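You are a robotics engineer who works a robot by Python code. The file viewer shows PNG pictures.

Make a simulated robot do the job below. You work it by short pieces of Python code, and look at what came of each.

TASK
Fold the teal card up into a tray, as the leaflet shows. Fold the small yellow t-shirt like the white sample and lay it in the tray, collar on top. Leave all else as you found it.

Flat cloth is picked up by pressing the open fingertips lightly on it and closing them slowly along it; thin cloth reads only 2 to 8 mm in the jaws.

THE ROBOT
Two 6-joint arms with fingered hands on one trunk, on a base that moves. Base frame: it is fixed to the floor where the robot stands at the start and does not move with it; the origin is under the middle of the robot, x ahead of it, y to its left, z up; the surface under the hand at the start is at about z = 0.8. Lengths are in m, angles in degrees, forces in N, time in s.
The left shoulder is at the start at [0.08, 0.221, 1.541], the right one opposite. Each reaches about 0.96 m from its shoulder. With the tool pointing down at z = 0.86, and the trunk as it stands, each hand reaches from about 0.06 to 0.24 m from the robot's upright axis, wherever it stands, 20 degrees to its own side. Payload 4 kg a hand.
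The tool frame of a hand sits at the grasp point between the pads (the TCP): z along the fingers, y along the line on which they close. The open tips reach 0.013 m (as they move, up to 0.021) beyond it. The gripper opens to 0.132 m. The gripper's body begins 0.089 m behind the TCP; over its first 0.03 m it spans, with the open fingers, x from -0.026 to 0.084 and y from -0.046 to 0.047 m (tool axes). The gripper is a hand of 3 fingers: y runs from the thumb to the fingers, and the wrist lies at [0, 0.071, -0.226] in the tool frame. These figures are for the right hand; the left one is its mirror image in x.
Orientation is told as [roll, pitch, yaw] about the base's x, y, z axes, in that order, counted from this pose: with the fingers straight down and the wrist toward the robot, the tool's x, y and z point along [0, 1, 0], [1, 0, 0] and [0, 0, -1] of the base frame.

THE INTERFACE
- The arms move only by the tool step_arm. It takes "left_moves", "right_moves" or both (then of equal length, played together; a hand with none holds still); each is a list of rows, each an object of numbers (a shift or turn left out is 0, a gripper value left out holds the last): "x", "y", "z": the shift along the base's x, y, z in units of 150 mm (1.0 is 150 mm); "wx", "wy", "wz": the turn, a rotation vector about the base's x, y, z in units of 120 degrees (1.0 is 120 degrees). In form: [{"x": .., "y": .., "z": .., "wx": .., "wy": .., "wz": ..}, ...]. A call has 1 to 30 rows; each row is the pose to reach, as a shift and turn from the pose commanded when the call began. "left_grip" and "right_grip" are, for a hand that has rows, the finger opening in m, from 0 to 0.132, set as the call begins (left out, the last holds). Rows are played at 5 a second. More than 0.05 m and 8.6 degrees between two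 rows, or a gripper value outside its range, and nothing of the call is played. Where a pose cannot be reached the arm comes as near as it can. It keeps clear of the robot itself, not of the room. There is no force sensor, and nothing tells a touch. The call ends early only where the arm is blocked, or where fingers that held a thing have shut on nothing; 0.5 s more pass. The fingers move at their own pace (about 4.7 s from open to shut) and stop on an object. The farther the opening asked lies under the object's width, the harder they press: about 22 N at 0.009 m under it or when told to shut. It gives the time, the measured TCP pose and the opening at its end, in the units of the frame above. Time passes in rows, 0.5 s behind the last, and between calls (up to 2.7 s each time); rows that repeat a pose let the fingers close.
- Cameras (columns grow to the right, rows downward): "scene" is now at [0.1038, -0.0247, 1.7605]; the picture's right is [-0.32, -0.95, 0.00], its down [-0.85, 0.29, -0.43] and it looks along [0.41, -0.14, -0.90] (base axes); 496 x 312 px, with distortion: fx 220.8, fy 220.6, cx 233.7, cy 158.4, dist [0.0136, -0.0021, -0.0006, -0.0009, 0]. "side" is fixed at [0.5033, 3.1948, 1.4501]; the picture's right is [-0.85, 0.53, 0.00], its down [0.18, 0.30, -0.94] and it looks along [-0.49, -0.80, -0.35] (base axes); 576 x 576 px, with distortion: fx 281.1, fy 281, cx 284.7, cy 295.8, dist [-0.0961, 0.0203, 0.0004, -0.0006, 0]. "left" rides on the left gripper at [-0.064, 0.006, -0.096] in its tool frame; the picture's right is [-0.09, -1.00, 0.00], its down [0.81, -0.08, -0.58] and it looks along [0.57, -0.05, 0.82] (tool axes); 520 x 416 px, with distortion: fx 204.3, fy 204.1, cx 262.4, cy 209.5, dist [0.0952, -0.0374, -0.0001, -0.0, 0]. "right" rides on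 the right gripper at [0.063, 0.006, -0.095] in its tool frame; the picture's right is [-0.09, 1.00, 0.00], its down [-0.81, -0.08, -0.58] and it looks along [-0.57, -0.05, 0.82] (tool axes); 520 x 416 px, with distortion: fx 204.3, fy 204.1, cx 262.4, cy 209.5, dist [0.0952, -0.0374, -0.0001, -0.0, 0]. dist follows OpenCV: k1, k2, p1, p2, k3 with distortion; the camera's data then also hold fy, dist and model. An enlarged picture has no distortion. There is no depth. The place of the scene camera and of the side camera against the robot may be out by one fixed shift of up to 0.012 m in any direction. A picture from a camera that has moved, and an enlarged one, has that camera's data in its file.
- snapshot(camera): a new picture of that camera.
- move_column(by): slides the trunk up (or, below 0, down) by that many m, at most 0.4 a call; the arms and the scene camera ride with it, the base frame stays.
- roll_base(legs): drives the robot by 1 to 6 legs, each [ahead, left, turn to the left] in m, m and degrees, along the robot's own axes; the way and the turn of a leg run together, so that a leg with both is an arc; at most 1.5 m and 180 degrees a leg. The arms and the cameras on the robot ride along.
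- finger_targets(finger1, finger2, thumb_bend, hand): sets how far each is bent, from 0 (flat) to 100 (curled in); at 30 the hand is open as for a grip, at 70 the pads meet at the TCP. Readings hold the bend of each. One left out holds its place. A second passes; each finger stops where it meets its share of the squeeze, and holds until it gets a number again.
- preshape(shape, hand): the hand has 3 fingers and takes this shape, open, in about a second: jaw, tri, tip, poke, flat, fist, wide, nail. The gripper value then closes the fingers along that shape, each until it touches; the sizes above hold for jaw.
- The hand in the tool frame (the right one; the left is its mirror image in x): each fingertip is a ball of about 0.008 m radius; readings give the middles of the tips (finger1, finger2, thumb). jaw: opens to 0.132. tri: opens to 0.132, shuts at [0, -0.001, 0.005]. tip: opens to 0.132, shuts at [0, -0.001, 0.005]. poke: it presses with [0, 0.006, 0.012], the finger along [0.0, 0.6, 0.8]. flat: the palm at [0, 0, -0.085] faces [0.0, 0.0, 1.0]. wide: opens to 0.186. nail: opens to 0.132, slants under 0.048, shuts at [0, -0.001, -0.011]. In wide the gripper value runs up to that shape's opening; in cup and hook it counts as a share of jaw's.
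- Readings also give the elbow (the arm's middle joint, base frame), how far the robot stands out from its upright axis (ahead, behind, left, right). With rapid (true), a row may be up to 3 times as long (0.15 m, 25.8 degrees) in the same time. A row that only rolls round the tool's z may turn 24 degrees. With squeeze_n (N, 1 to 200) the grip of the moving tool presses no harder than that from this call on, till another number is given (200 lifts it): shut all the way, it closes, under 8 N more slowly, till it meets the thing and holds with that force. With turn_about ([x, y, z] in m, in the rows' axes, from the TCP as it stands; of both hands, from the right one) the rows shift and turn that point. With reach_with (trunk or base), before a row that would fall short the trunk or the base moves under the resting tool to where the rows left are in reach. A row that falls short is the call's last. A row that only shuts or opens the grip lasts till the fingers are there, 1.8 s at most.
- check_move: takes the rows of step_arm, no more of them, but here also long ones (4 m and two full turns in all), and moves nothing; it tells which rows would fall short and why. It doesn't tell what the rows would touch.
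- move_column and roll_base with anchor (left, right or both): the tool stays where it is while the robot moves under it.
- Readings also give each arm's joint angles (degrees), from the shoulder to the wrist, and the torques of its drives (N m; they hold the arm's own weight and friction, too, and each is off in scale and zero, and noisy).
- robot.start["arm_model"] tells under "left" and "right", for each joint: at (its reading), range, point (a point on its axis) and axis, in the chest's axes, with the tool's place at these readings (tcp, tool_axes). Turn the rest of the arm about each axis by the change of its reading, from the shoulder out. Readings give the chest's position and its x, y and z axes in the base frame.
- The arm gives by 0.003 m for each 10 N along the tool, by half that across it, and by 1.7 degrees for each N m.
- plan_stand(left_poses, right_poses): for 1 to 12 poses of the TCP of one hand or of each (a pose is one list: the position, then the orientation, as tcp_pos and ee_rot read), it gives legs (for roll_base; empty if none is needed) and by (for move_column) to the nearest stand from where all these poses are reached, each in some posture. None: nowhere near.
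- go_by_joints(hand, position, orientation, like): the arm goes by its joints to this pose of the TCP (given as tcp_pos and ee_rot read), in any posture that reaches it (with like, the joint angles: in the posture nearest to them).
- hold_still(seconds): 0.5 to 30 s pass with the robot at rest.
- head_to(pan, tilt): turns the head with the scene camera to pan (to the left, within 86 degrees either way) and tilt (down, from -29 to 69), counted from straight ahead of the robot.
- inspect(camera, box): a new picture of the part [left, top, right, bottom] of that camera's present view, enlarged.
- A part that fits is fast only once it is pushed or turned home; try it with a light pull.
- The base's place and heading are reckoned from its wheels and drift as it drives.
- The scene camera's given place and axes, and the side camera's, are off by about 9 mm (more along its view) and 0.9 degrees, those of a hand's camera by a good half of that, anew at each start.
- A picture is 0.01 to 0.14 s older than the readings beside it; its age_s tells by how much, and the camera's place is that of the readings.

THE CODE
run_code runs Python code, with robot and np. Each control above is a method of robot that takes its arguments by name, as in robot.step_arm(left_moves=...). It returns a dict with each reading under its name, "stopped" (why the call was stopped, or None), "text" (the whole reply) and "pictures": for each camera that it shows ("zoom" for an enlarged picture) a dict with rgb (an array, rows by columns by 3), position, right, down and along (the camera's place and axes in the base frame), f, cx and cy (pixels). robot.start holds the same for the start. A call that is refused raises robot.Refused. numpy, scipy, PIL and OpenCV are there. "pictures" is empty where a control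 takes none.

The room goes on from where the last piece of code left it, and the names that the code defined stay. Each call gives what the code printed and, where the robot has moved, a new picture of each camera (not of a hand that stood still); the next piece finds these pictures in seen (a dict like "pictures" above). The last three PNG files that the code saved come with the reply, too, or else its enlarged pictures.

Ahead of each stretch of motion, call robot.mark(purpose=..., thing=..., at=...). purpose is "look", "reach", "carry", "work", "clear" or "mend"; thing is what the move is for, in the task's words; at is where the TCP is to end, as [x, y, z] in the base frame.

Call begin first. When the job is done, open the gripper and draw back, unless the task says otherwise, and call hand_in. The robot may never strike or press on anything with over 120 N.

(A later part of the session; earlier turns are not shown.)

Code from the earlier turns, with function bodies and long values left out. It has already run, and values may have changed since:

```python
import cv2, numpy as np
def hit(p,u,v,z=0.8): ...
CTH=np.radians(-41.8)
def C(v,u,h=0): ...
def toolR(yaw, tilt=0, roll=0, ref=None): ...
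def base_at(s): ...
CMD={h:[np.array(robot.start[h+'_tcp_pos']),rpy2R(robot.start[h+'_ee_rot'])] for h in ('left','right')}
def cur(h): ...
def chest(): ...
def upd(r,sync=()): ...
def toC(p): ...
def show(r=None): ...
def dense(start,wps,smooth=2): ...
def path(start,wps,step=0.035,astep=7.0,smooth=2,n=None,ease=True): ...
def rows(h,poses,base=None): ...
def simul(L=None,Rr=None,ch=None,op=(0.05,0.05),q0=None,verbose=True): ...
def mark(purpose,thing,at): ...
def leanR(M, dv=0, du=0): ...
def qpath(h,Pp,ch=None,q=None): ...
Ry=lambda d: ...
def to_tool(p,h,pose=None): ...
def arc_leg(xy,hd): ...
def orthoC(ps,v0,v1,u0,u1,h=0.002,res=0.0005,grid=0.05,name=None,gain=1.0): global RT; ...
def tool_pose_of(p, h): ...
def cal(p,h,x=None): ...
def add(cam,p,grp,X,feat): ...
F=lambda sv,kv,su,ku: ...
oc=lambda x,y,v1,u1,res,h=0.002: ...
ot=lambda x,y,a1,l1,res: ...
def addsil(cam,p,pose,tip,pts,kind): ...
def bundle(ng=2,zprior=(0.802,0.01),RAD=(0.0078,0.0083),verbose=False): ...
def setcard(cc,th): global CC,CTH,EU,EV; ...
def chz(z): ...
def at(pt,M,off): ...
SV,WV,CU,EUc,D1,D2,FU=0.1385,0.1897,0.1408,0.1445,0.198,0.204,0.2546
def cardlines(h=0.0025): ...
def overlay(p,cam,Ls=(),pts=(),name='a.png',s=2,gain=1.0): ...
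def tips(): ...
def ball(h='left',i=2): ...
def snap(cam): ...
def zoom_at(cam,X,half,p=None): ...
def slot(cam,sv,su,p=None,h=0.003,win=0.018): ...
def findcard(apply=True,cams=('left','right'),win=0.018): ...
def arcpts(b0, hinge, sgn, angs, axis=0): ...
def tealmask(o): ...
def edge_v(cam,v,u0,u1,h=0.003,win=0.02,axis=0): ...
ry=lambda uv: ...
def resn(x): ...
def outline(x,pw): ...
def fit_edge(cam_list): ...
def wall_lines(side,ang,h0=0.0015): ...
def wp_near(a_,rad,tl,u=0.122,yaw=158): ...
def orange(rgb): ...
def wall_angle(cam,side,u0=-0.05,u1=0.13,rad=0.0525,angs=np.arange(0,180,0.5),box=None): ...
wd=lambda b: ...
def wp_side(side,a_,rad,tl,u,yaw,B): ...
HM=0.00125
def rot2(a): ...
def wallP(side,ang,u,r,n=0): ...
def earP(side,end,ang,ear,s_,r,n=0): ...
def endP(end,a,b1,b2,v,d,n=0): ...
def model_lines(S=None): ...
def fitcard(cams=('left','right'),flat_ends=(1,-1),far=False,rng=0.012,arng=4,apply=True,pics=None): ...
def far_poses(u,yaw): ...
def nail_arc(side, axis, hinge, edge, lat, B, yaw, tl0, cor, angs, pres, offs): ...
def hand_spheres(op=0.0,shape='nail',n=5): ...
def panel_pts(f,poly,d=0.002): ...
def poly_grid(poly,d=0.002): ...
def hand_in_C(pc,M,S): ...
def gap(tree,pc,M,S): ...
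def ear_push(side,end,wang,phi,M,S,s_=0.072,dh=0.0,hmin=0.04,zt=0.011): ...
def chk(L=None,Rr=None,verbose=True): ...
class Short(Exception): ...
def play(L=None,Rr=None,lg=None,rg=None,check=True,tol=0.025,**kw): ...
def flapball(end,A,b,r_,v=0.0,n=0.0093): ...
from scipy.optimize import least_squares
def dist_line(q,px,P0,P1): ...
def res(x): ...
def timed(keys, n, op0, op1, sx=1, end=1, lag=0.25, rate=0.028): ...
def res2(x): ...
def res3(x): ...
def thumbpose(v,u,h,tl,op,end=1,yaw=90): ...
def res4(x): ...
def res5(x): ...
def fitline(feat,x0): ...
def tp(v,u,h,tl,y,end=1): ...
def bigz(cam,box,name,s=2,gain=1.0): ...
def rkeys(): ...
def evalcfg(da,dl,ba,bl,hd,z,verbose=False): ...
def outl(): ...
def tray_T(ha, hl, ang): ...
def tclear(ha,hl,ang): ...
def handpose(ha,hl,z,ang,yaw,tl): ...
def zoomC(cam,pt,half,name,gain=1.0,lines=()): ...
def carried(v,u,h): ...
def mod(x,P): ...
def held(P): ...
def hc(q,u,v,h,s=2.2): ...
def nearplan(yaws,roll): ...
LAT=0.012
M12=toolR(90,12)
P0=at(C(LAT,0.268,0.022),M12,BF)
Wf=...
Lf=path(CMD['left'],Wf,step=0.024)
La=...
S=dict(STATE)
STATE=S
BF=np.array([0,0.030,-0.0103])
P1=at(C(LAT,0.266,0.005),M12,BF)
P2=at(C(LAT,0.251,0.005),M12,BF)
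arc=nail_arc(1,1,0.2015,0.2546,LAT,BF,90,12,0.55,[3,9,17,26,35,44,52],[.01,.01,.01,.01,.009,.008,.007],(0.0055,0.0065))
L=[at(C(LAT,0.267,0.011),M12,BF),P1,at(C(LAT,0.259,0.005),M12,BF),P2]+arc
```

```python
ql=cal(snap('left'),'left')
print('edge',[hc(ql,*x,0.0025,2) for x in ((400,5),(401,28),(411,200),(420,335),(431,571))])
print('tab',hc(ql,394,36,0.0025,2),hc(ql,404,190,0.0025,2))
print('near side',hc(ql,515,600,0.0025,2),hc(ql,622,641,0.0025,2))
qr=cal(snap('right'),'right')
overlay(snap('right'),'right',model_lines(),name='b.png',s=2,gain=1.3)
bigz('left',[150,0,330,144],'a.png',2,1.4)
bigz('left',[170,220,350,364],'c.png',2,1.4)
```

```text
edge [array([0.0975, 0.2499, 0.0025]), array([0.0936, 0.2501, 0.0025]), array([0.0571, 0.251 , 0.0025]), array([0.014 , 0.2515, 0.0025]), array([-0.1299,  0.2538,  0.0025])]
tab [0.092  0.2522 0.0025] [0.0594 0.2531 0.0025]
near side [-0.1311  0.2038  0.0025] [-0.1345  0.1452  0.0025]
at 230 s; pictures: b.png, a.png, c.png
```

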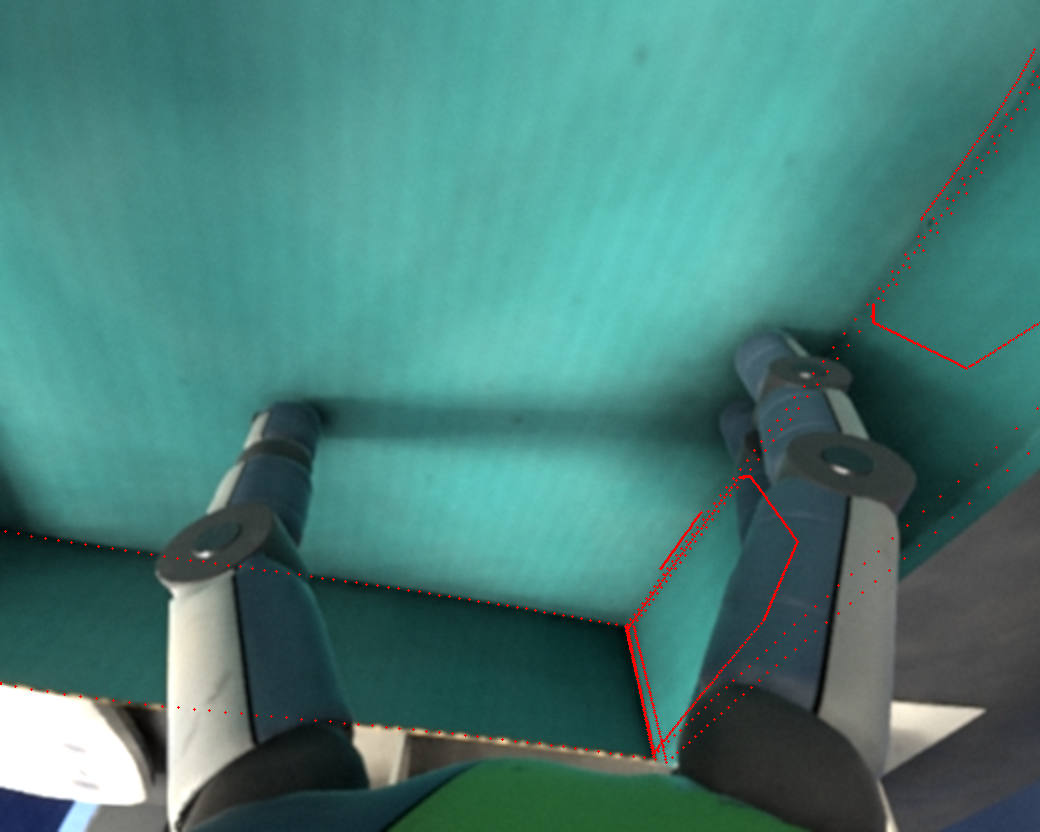

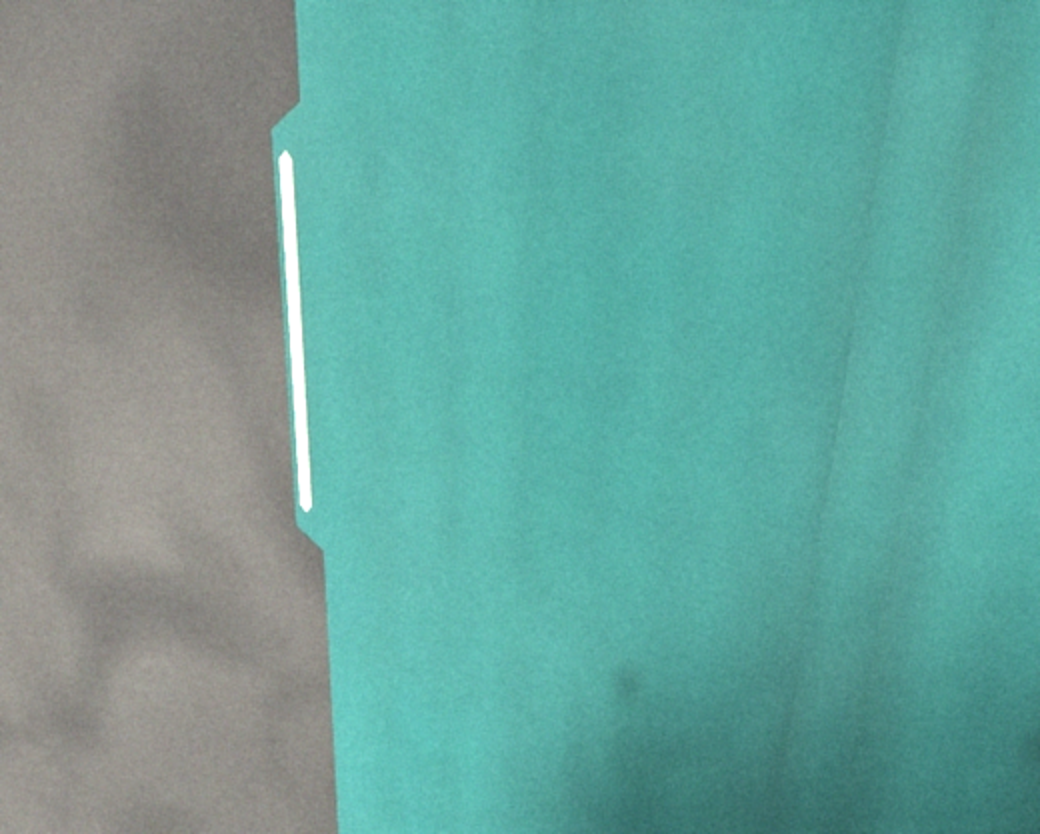

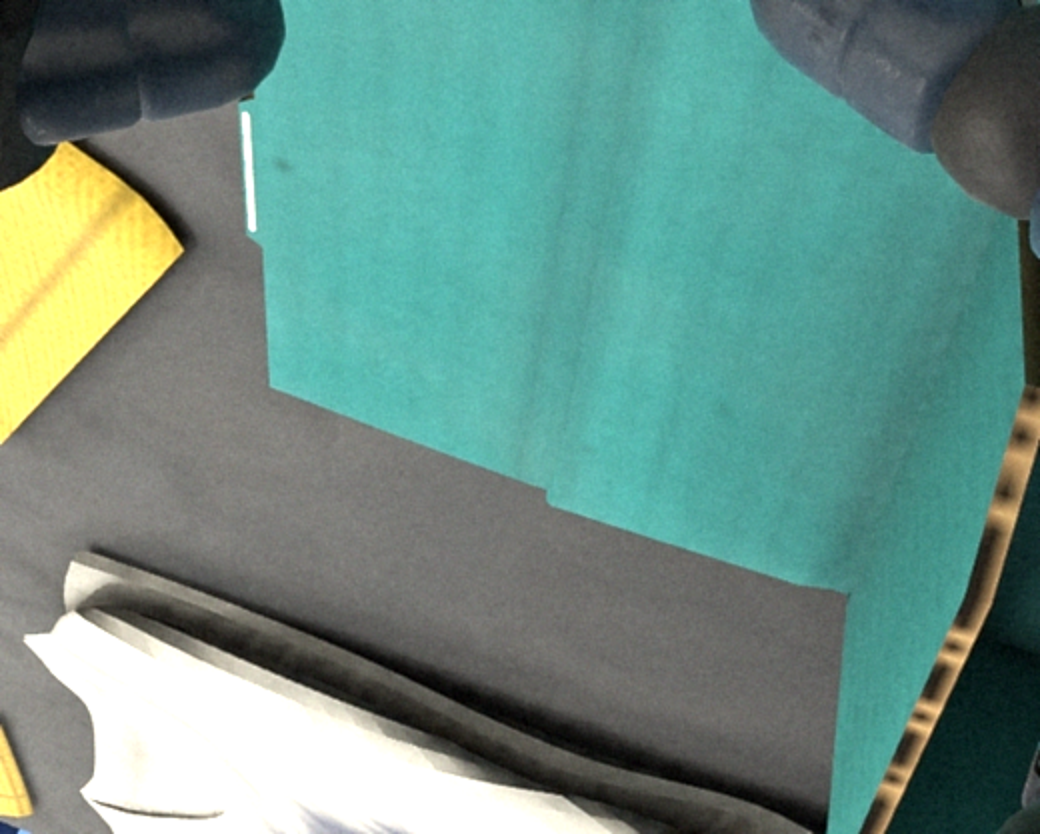

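```python
setcard(C(-0.0015,-0.003),CTH+np.radians(-1.0))
M12=toolR(90,12); LAT=0.006
Rh=[(CMD['right'][0]+np.array([0,0,-0.003]),CMD['right'][1])]
La=path(CMD['left'],[at(C(LAT,0.262,0.028),toolR(90,2),BF),at(C(LAT,0.267,0.014),M12,BF),at(C(LAT,0.266,0.005),M12,BF)],step=0.016)
L=La+[at(C(LAT,u,0.005),M12,BF) for u in (0.263,0.257,0.251)]
mark('mend','teal card: left end flap',L[-1][0])
r=play(L,Rh)
overlay(snap('left'),'left',model_lines(),name='a.png',s=2,gain=1.3)
bigz('left',[160,150,280,246],'c.png',2,1.6)
tips(); print(toC(ball('left',0)).round(4),toC(ball('left',1)).round(4))
```

```text
left C [0.0066 0.2236 0.0043] err mm [0.6 4.1 3.1] rot err 0.4 open 0.0461 bend [58.0, 58.0, 48.0] q [30.7, 7.8, 0.0, 56.3, 49.4, -85.1, 60.4]
right C [-0.022  -0.0499  0.0138] err mm [ 3.7 -1.5 11.8] rot err 0.6 open 0.1318 bend [30.0, 30.0, 29.0] q [-23.9, 26.5, 0.0, 33.6, 40.6, -74.2, 59.5]
stopped None chest z 1.5603 t 232.7
tips L [[-0.0114, 0.0331, -0.0116], [0.0121, 0.033, -0.0118], [0.0005, -0.0306, -0.0119]] R [[0.0122, 0.0734, 0.0045], [-0.0122, 0.0747, 0.0047], [0.0, -0.0739, 0.0055]]
tq [-4.15, 5.82, 1.52, 3.49, 2.11, -0.76, -0.14] [-2.38, 3.93, -0.15, -1.64, 0.0, 1.84, -1.09]
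[-0.9202  0.3057 -0.791 ] [-0.9385  0.291  -0.7909]
at 233 s; pictures: scene, left, side, a.png, c.png
```

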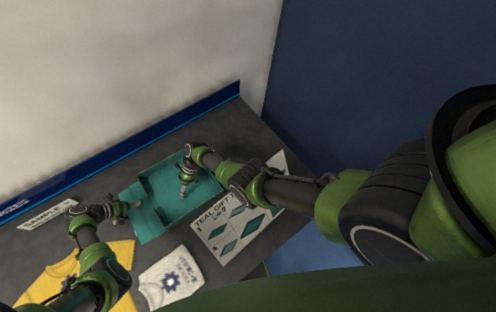

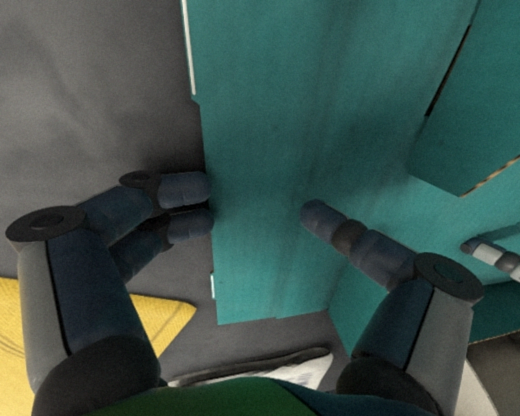

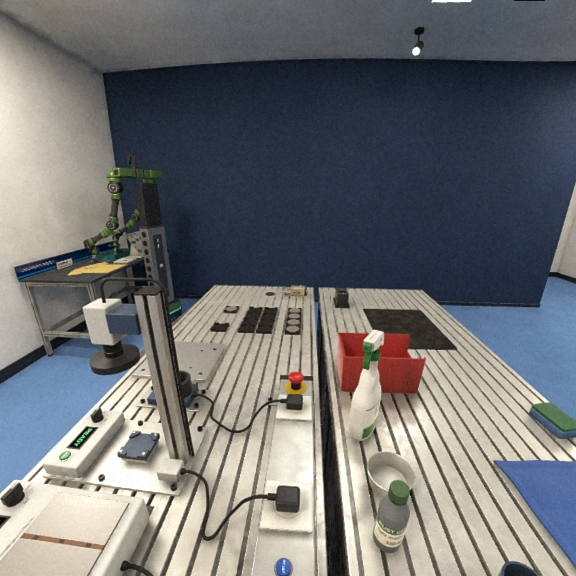

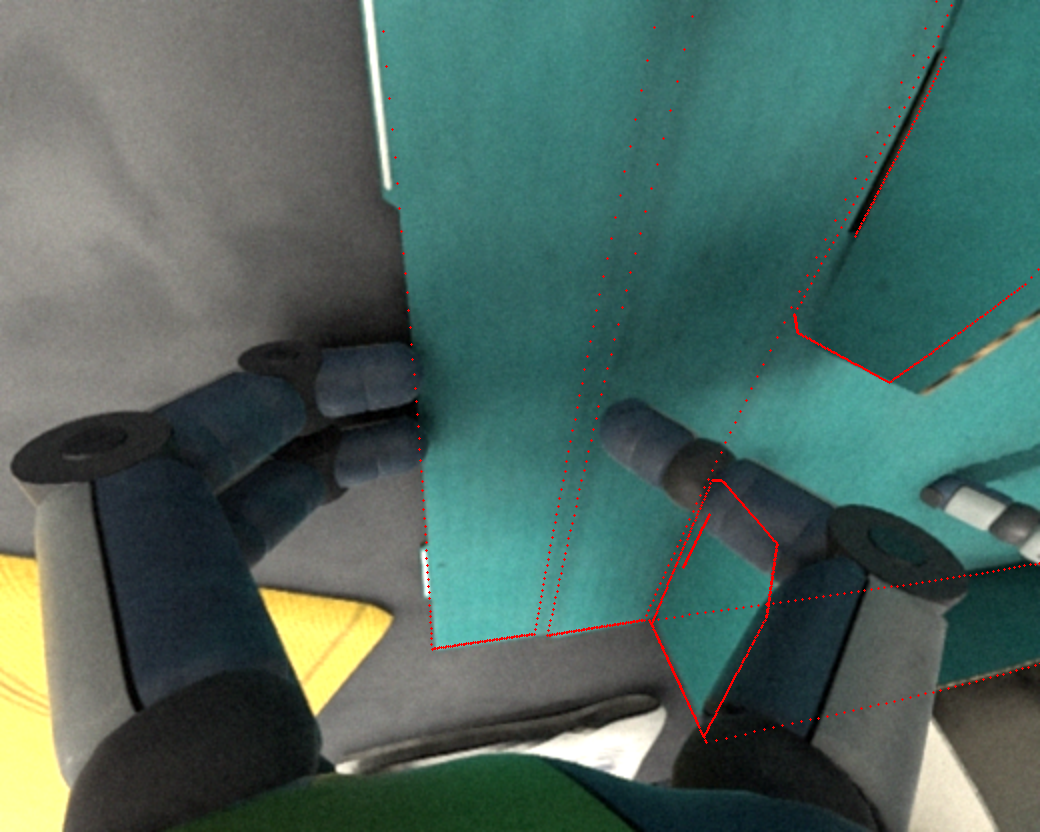

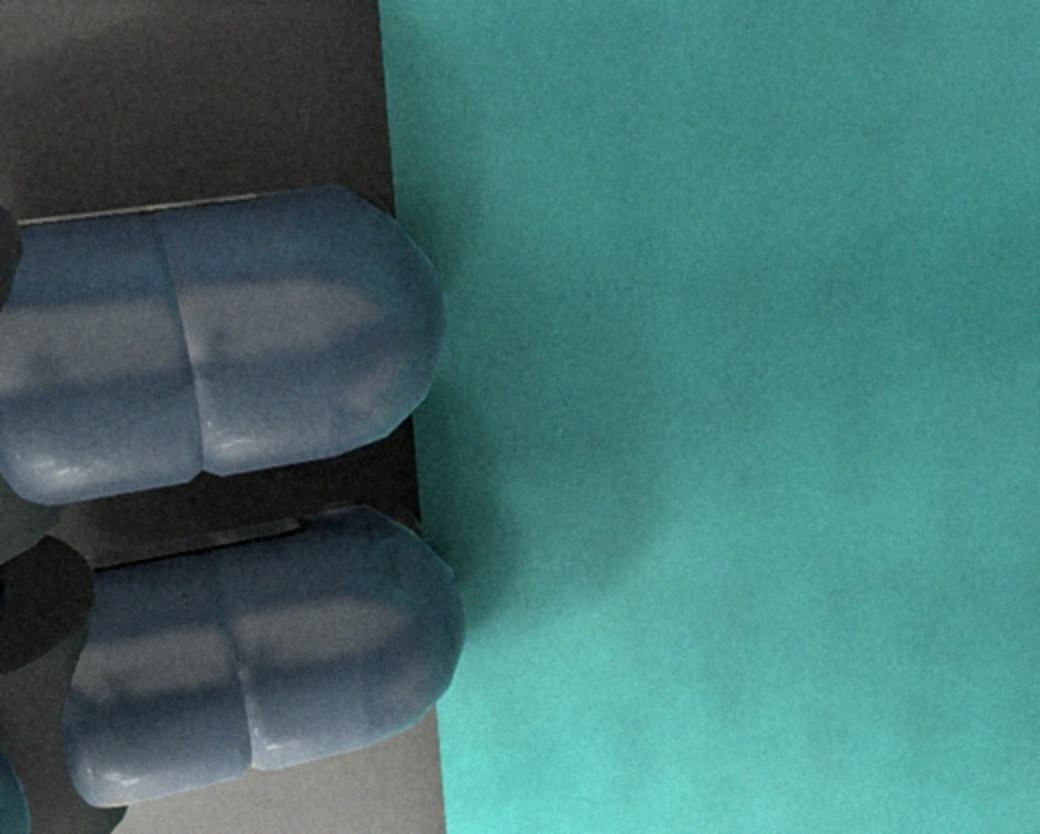

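```python
arc=nail_arc(1,1,0.2015,0.2546,LAT,BF,90,12,0.55,[0,3,7,12,18],[.0105,.011,.011,.011,.0105],(0.0055,0.0065))
print([toC(p+M@BF).round(4).tolist() for p,M in arc])
mark('work','teal card: left end flap',arc[-1][0])
r=play(arc)
overlay(snap('left'),'left',model_lines(),name='a.png',s=2,gain=1.3)
tips(); print(ball('left',0).round(4),ball('left',1).round(4))
```

```text
[[0.006, 0.2496, 0.0078], [0.006, 0.2488, 0.0103], [0.006, 0.2483, 0.0138], [0.006, 0.2472, 0.018], [0.006, 0.246, 0.023]]
left C [0.0069 0.2223 0.0149] err mm [0.9 6.7 1.1] rot err 0.3 open 0.0464 bend [59.0, 59.0, 48.0] q [24.8, 3.7, 0.0, 66.6, 41.6, -81.5, 70.0]
right C [-0.0219 -0.05    0.0136] err mm [ 3.8 -1.5 11.6] rot err 0.6 open 0.1309 bend [30.0, 30.0, 30.0] q [-23.8, 26.5, 0.0, 33.6, 40.6, -74.3, 59.5]
stopped None chest z 1.5602 t 234.4
tips L [[-0.0119, 0.0315, -0.0098], [0.0119, 0.0316, -0.0101], [0.0005, -0.0306, -0.0119]] R [[0.0122, 0.0734, 0.0045], [-0.0122, 0.0747, 0.0047], [-0.0002, -0.075, 0.0036]]
tq [-6.36, 6.03, 1.72, 5.32, 4.61, -1.35, -0.1] [-3.06, 4.19, -0.25, -0.94, 0.49, 1.8, -1.19]
[0.0187 0.2542 0.0237] [-0.0051  0.2542  0.0239]
at 234 s; pictures: scene, left, side, a.png
```

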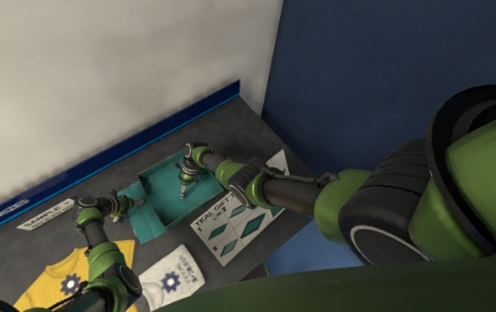

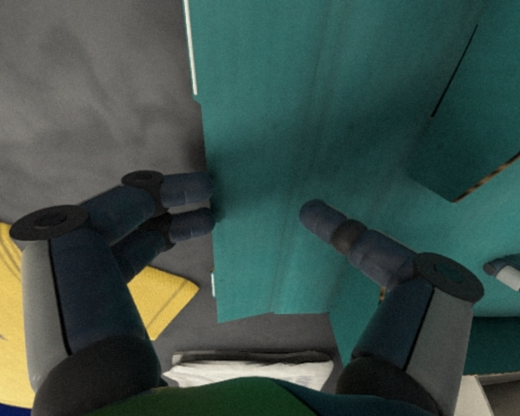

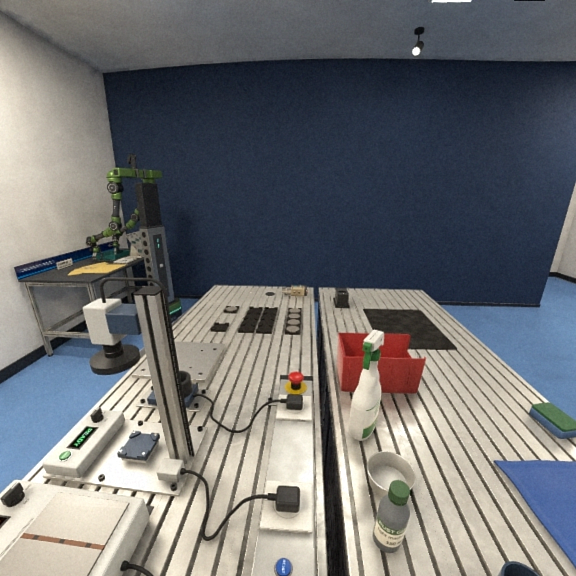

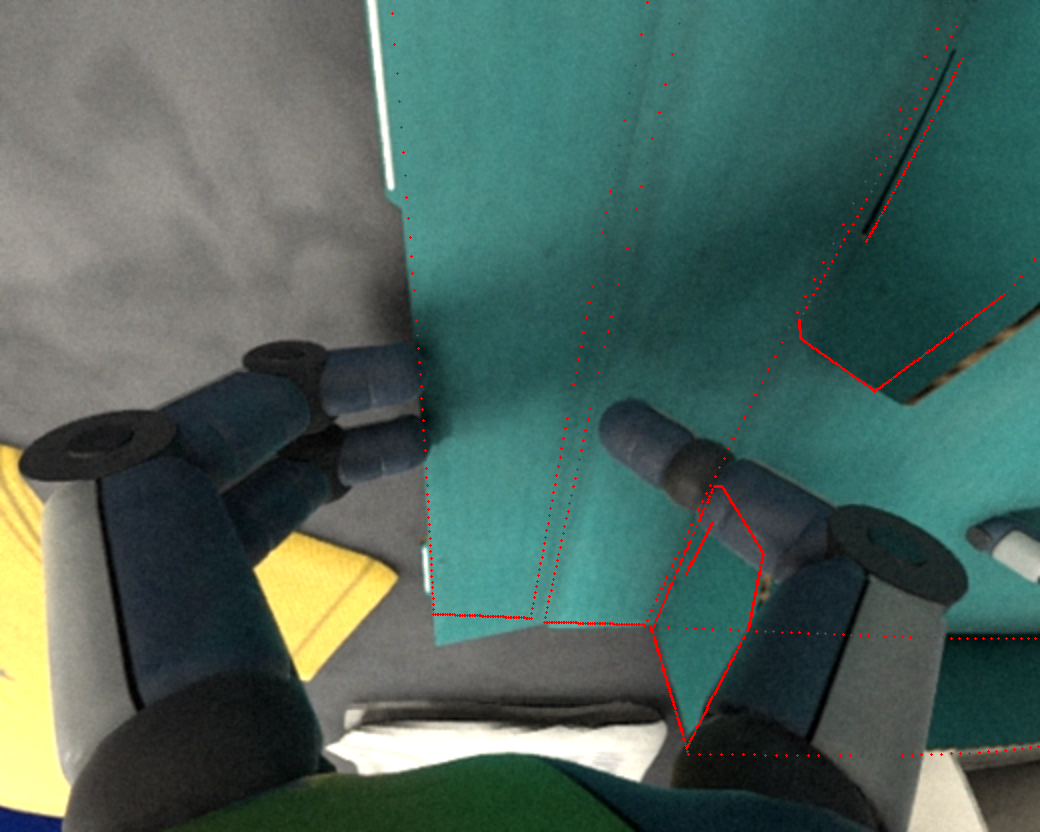

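```python
arc=nail_arc(1,1,0.2015,0.2546,LAT,BF,90,12,0.55,[24,31,39,47,54,60,61],[.01,.01,.0095,.009,.008,.007,.007],(0.0055,0.0065))
r=play(arc)
overlay(snap('left'),'left',model_lines(),name='a.png',s=2,gain=1.3)
tips(); print(ball('left',0).round(4),ball('left',1).round(4))
```

```text
left C [0.0072 0.2009 0.0381] err mm [1.2 2.4 6.7] rot err 0.5 open 0.041 bend [65.0, 65.0, 48.0] q [6.8, 1.4, 0.0, 75.7, 18.5, -75.0, 94.1]
right C [-0.0218 -0.0506  0.0137] err mm [ 4.  -2.1 11.7] rot err 0.8 open 0.1315 bend [30.0, 30.0, 30.0] q [-24.0, 26.7, 0.0, 33.4, 40.4, -73.9, 59.4]
stopped None chest z 1.5603 t 236.5
tips L [[-0.0112, 0.0252, -0.0131], [0.012, 0.0247, -0.013], [0.0005, -0.0306, -0.0119]] R [[0.0122, 0.0734, 0.0045], [-0.0119, 0.0736, 0.006], [-0.0002, -0.075, 0.0036]]
tq [-3.8, 4.09, 0.75, 1.52, 3.32, 0.74, -0.11] [-1.96, 3.26, -0.49, -1.93, 0.26, 1.07, -0.86]
[0.0183 0.2194 0.0597] [-0.0049  0.2189  0.0593]
at 237 s; pictures: scene, left, side, a.png
```

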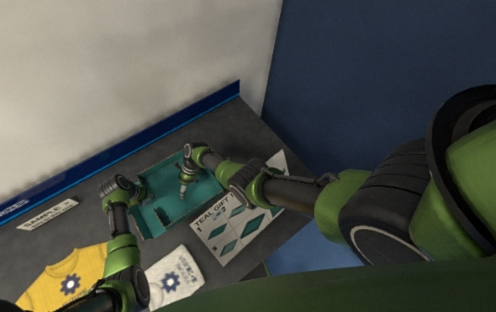

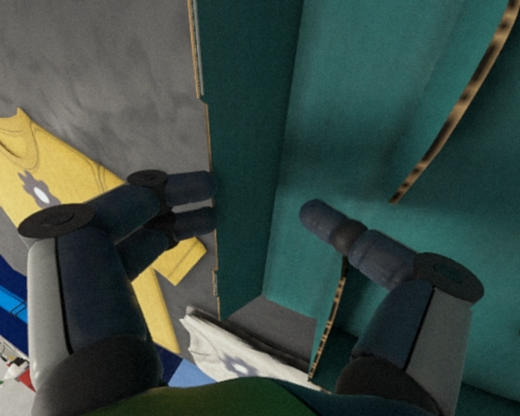

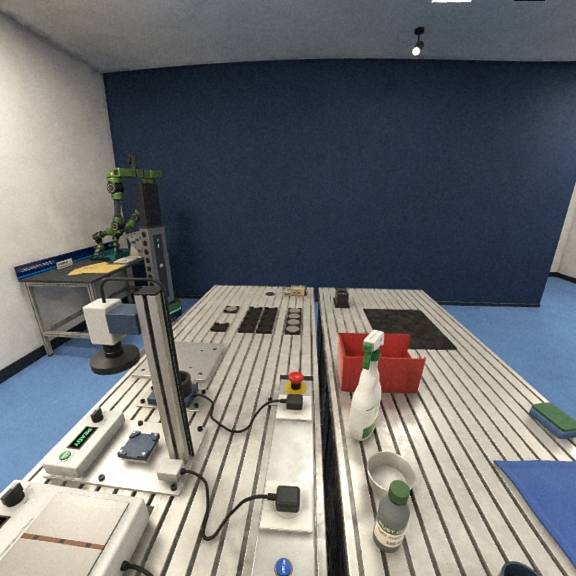

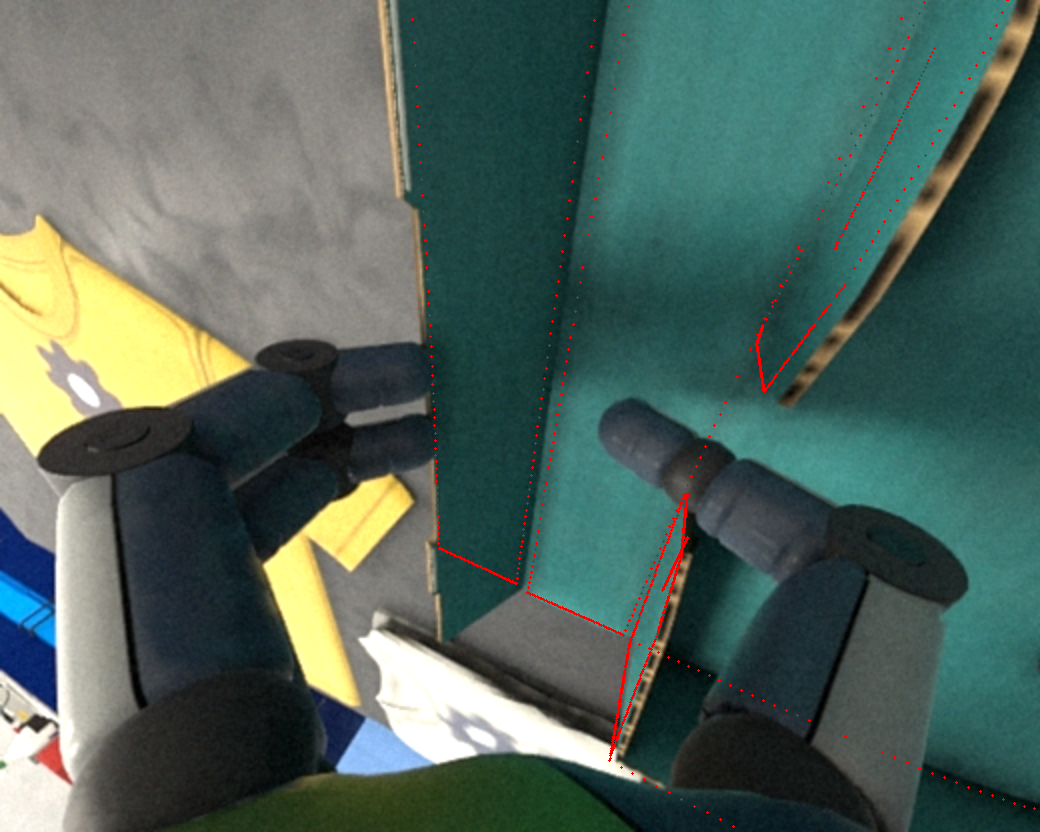

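```python
back=nail_arc(1,1,0.2015,0.2546,LAT,BF,90,12,0.55,[50,38,27],[.005,.002,-.004],(0.0055,0.0065))
L=back+[at(C(LAT,0.268,0.022),toolR(90,5),BF),at(C(LAT,0.268,0.013),toolR(90,12),BF),at(C(LAT,0.265,0.0095),toolR(90,18),BF)]
mark('reach','teal card: left end flap',L[-1][0])
r=play(L)
p=snap('left'); ql=cal(p,'left')
for b in (15,20,25):
    pass
S=dict(STATE); S['end']=dict(STATE['end']); S['end'][1]=(0,10,10)
overlay(p,'left',model_lines(S),name='a.png',s=2,gain=1.3)
tips(); print(ball('left',0).round(4),ball('left',1).round(4))
```

```text
left C [0.0058 0.2329 0.0099] err mm [-0.2 -0.4  0.9] rot err 0.1 open 0.0435 bend [61.0, 61.0, 48.0] q [35.2, 10.7, 0.0, 50.8, 52.7, -90.3, 55.6]
right C [-0.0215 -0.0504  0.0137] err mm [ 4.3 -1.9 11.7] rot err 0.7 open 0.1318 bend [30.0, 30.0, 29.0] q [-24.0, 26.4, 0.0, 34.1, 40.3, -74.2, 59.9]
stopped None chest z 1.5602 t 239.0
tips L [[-0.0121, 0.0293, -0.0114], [0.0123, 0.0305, -0.0108], [0.0005, -0.0306, -0.0119]] R [[0.0122, 0.0734, 0.0045], [-0.0119, 0.0742, 0.0044], [-0.0002, -0.075, 0.0036]]
tq [1.03, 9.61, 1.07, 5.25, 1.11, -0.34, -0.17] [-1.47, 3.69, -0.08, -2.27, -0.19, 1.94, -1.04]
[0.018  0.2643 0.0117] [-0.0064  0.2653  0.0107]
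at 239 s; pictures: scene, left, side, a.png
```

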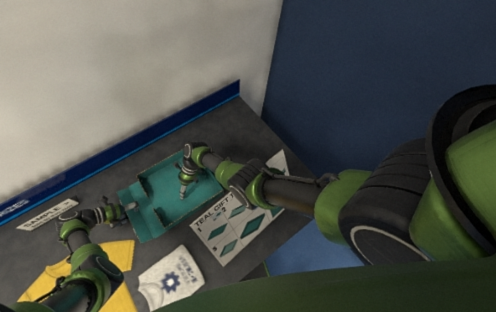

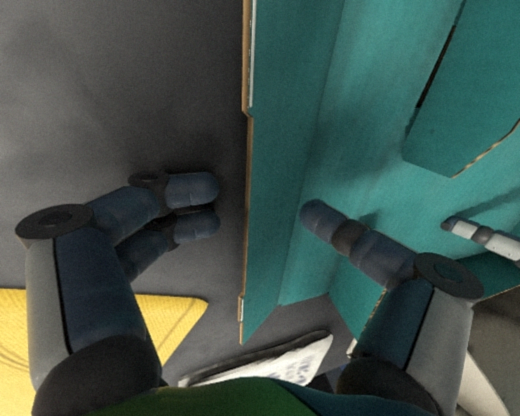

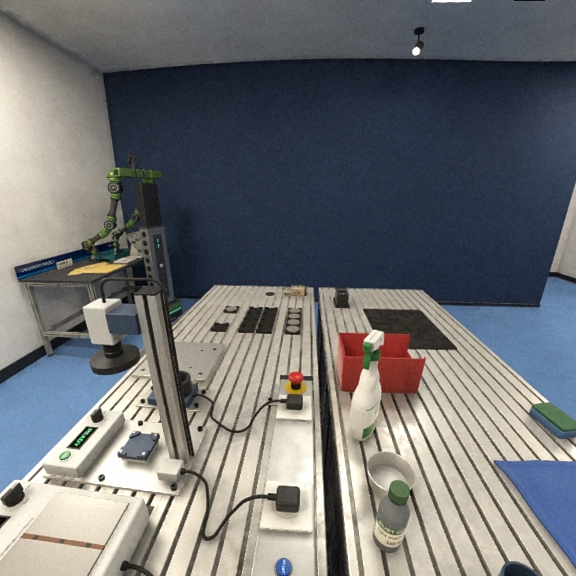

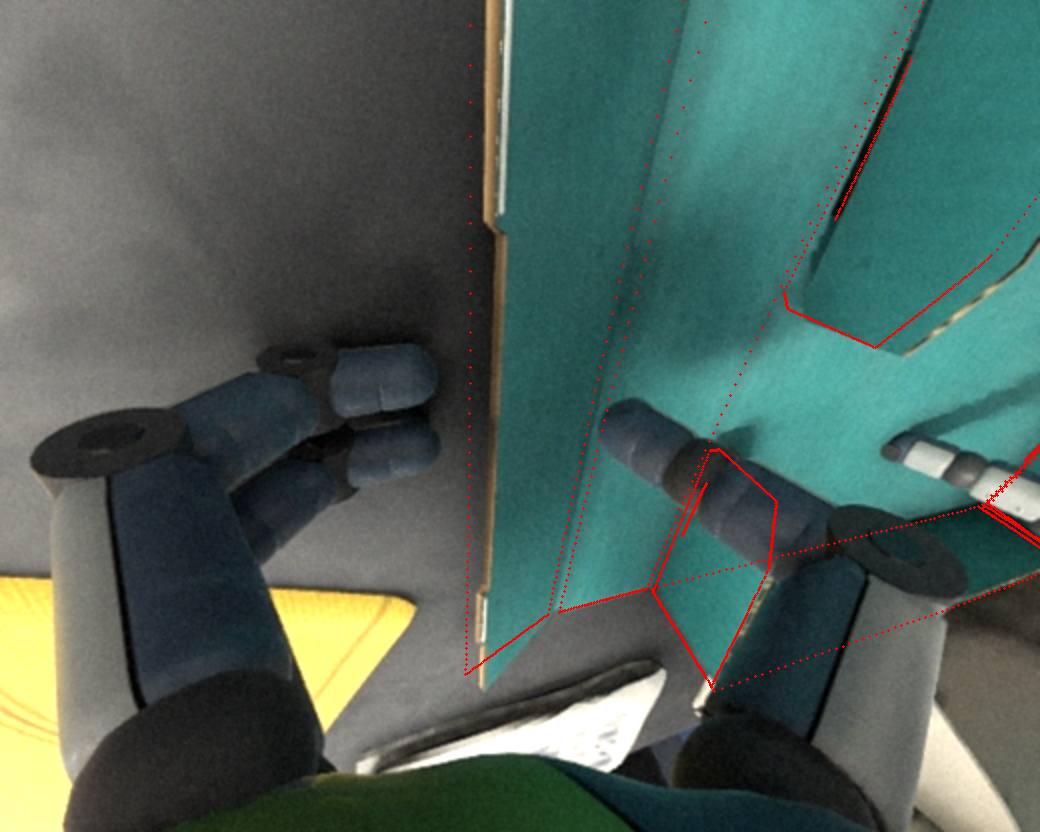

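```python
K=[(0,33,0.046,18),(10,42,0.042,17),(25,50,0.037,15),(45,56,0.03,12),(65,60,0.025,8),(80,63,0.022,5),(89,64,0.022,4)]
W=[at(C(LAT,0.252,0.0115),toolR(90,18),BF)]+[at(C(*flapball(1,A,b,r_,LAT)),toolR(90,t),BF) for A,b,r_,t in K]
print([toC(p+M@BF).round(3).tolist() for p,M in W])
L1=path(CMD['left'],W[:5],step=0.014,smooth=1); L2=path(L1[-1],W[5:],step=0.016,smooth=1)
simul(L1+L2,None,op=(0.044,0.132)); print(len(L1),len(L2))
mark('work','teal card: left end wall',W[-1][0])
r=play(L1)
S['end'][1]=(45,30,26)
overlay(snap('left'),'left',model_lines(S),name='a.png',s=2,gain=1.3)
zoomC('scene',C(0.0,0.15,0.03),45,'c.png',1.4)
tips(); print(ball('left',0).round(4),ball('left',1).round(4))
```

```text
[[0.006, 0.252, 0.011], [0.006, 0.249, 0.021], [0.006, 0.237, 0.042], [0.006, 0.216, 0.063], [0.006, 0.188, 0.077], [0.006, 0.16, 0.083], [0.006, 0.139, 0.081], [0.006, 0.126, 0.079]]
n 15 bad [] {'l-leaf': (0.141, 'elb', 14), 'l-board': (0.184, 'cam', 0), 'arms': (0.044, 't/wrist', 14)} maxjump {'left': 4} end q {'left': array([  6.,   1.,  79.,  45., -77.,  89.]), 'right': array([-24.,  26.,  34.,  40., -74.,  60.])}
10 5
left C [0.0061 0.1572 0.0749] err mm [0.1 1.  1.4] rot err 0.4 open 0.0442 bend [60.0, 60.0, 48.0] q [21.0, 0.2, 0.0, 78.4, 51.8, -87.4, 77.1]
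right C [-0.0214 -0.0502  0.014 ] err mm [ 4.3 -1.7 12. ] rot err 0.5 open 0.1318 bend [30.0, 30.0, 21.0] q [-23.9, 26.3, 0.0, 34.1, 40.5, -74.4, 59.6]
stopped None chest z 1.5603 t 241.7
tips L [[-0.0121, 0.0293, -0.0114], [0.0123, 0.0305, -0.0108], [0.0005, -0.0306, -0.0119]] R [[0.0122, 0.0734, 0.0045], [-0.0119, 0.0742, 0.0044], [-0.0006, -0.0753, 0.0052]]
tq [-0.38, 8.32, 0.43, 6.2, 1.88, -0.45, -0.03] [-1.86, 3.37, -0.24, -2.2, -0.22, 1.75, -0.9]
[0.0182 0.1882 0.08  ] [-0.0062  0.1893  0.079 ]
at 242 s; pictures: scene, left, side, a.png, c.png
```

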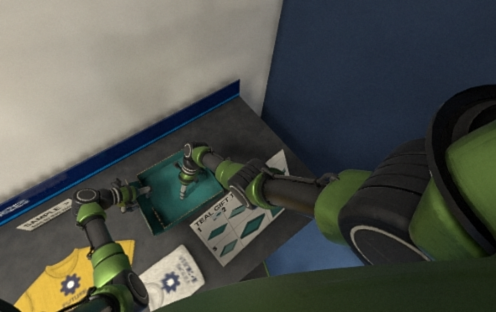

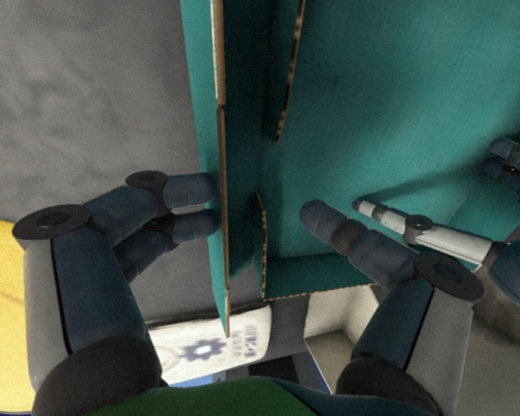

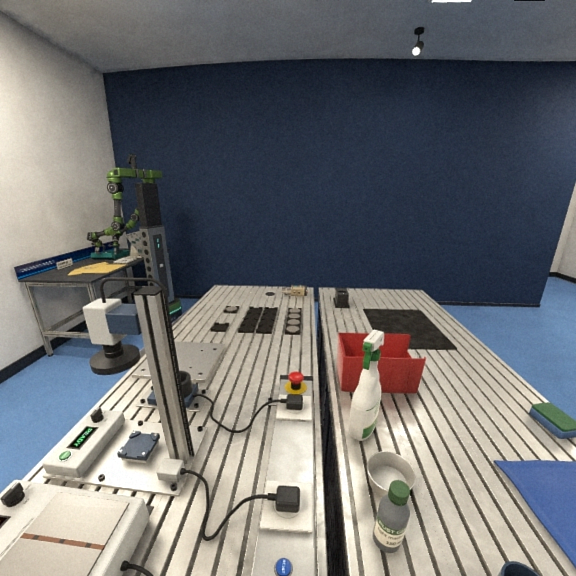

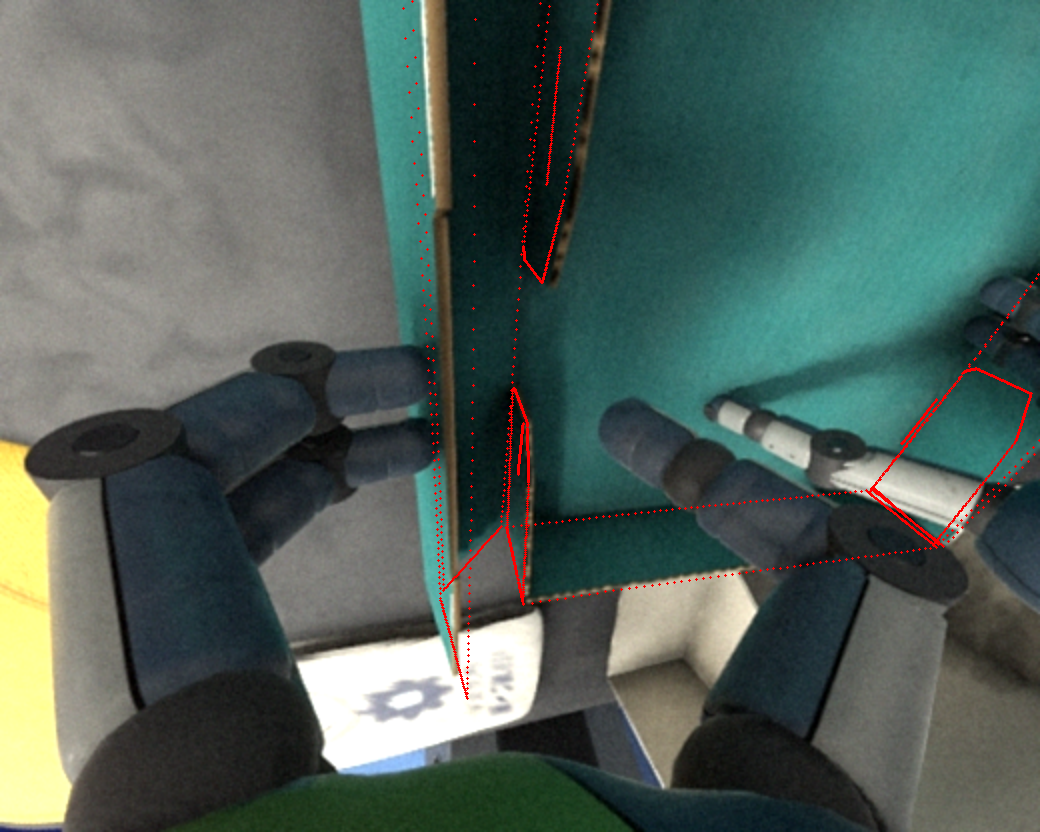

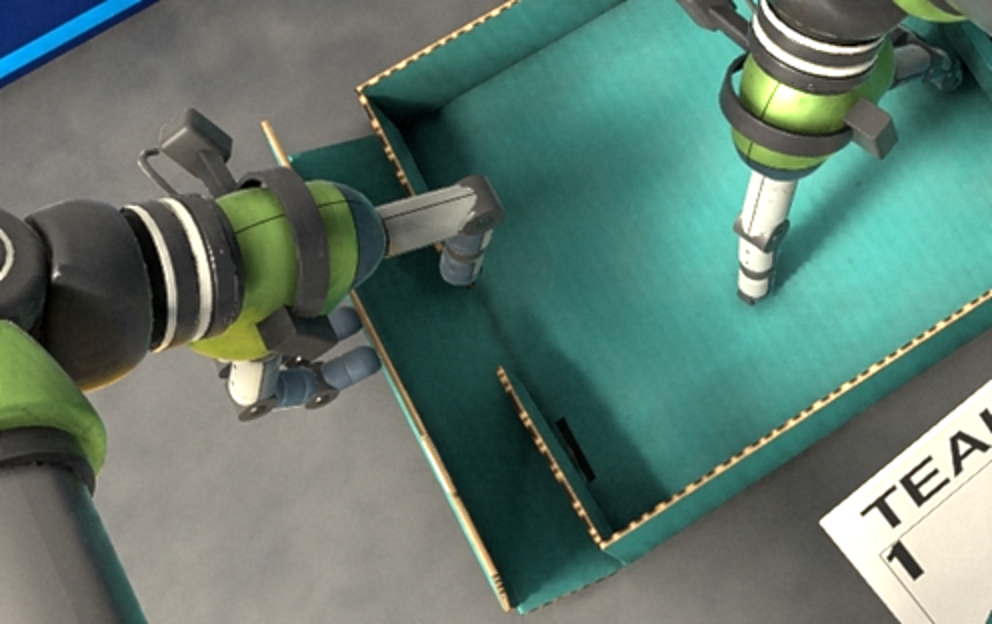

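```python
def hv(q,x,y,v,s=2):
    a=toC(hit(q,x/s-0.5,y/s-0.5,0.8)); o=toC(q['position']); t=(v-o[0])/(a[0]-o[0]); return o+t*(a-o)
ql=cal(snap('left'),'left')
e=hv(ql,457,675,-0.1308); b=hv(ql,443,618,-0.137); print(e.round(4),b.round(4))
def AB(e):
    s=least_squares(lambda x:(endP(1,x[0],x[1]*.53,x[1]*.47,0,0.1101)-e)[1:],[60,70]); return s.x.round(1)
print(AB(e), np.degrees(np.arctan2(b[2]-HM,b[1]-EUc)), np.hypot(b[2]-HM,b[1]-EUc))
def ballr(A,b,P):
    p0=endP(1,A,b*.53,b*.47,0,0.0608); d=(endP(1,A,b*.53,b*.47,0,0.1101)-p0)[1:]; d/=np.linalg.norm(d); w=(P-p0)[1:]
    return round(w@d,4), round(w@np.array([d[1],-d[0]]),4)
print(ballr(*AB(e),ball('left',0)))
```

```text
[-0.1308  0.1784  0.0847] [-0.137   0.1834  0.0544]
[32.9 72.7] 53.83240429020936 0.06589203404710724
(np.float64(0.0421), np.float64(0.008))
at 242 s; pictures: none, as the robot has not moved
```

```python
K=[(45,76,0.040,6),(57,80,0.039,0),(68,84,0.038,-6)]
W=[at(C(*flapball(1,A,b,r_,LAT,0.008)),toolR(90,t),BF) for A,b,r_,t in K]
print([toC(p+M@BF).round(3).tolist() for p,M in W])
L2=path(CMD['left'],W,step=0.014,smooth=1); simul(L2,None,op=(0.044,0.132))
r=play(L2)
S['end'][1]=(62,46,42)
overlay(snap('left'),'left',model_lines(S),name='a.png',s=2,gain=1.3)
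zoomC('scene',C(0.0,0.15,0.03),45,'c.png',1.4)
tips(); print(ball('left',0).round(4),ball('left',1).round(4))
```

```text
[[0.006, 0.169, 0.085], [0.006, 0.149, 0.086], [0.006, 0.132, 0.083]]
n 5 bad [] {'l-leaf': (0.131, 'elb', 4), 'l-board': (0.195, 'cam', 0), 'arms': (0.047, 't/cam', 4)} maxjump {'left': 4} end q {'left': array([  2.,   1.,  80.,  34., -76.,  97.]), 'right': array([-24.,  26.,  34.,  40., -74.,  60.])}
left C [0.0066 0.1026 0.0719] err mm [ 0.6 -0.6  2.8] rot err 0.5 open 0.0432 bend [61.0, 62.0, 48.0] q [1.6, 0.5, 0.0, 82.0, 33.7, -76.0, 96.9]
right C [-0.0216 -0.0501  0.0139] err mm [ 4.2 -1.6 11.9] rot err 0.6 open 0.1318 bend [30.0, 30.0, 26.0] q [-24.0, 26.4, 0.0, 34.1, 40.5, -74.3, 59.7]
stopped None chest z 1.5603 t 243.4
tips L [[-0.0122, 0.0296, -0.0111], [0.0111, 0.0286, -0.0106], [0.0005, -0.0306, -0.0119]] R [[0.0122, 0.0734, 0.0045], [-0.0115, 0.0735, 0.0061], [-0.0003, -0.0753, 0.0033]]
tq [-0.35, 5.41, 1.45, 4.49, 1.05, 0.02, 0.07] [-0.52, 3.3, -0.26, -2.41, -0.41, 1.6, -0.86]
[0.0188 0.1308 0.0863] [-0.0045  0.1299  0.0855]
at 243 s; pictures: scene, left, side, a.png, c.png
```

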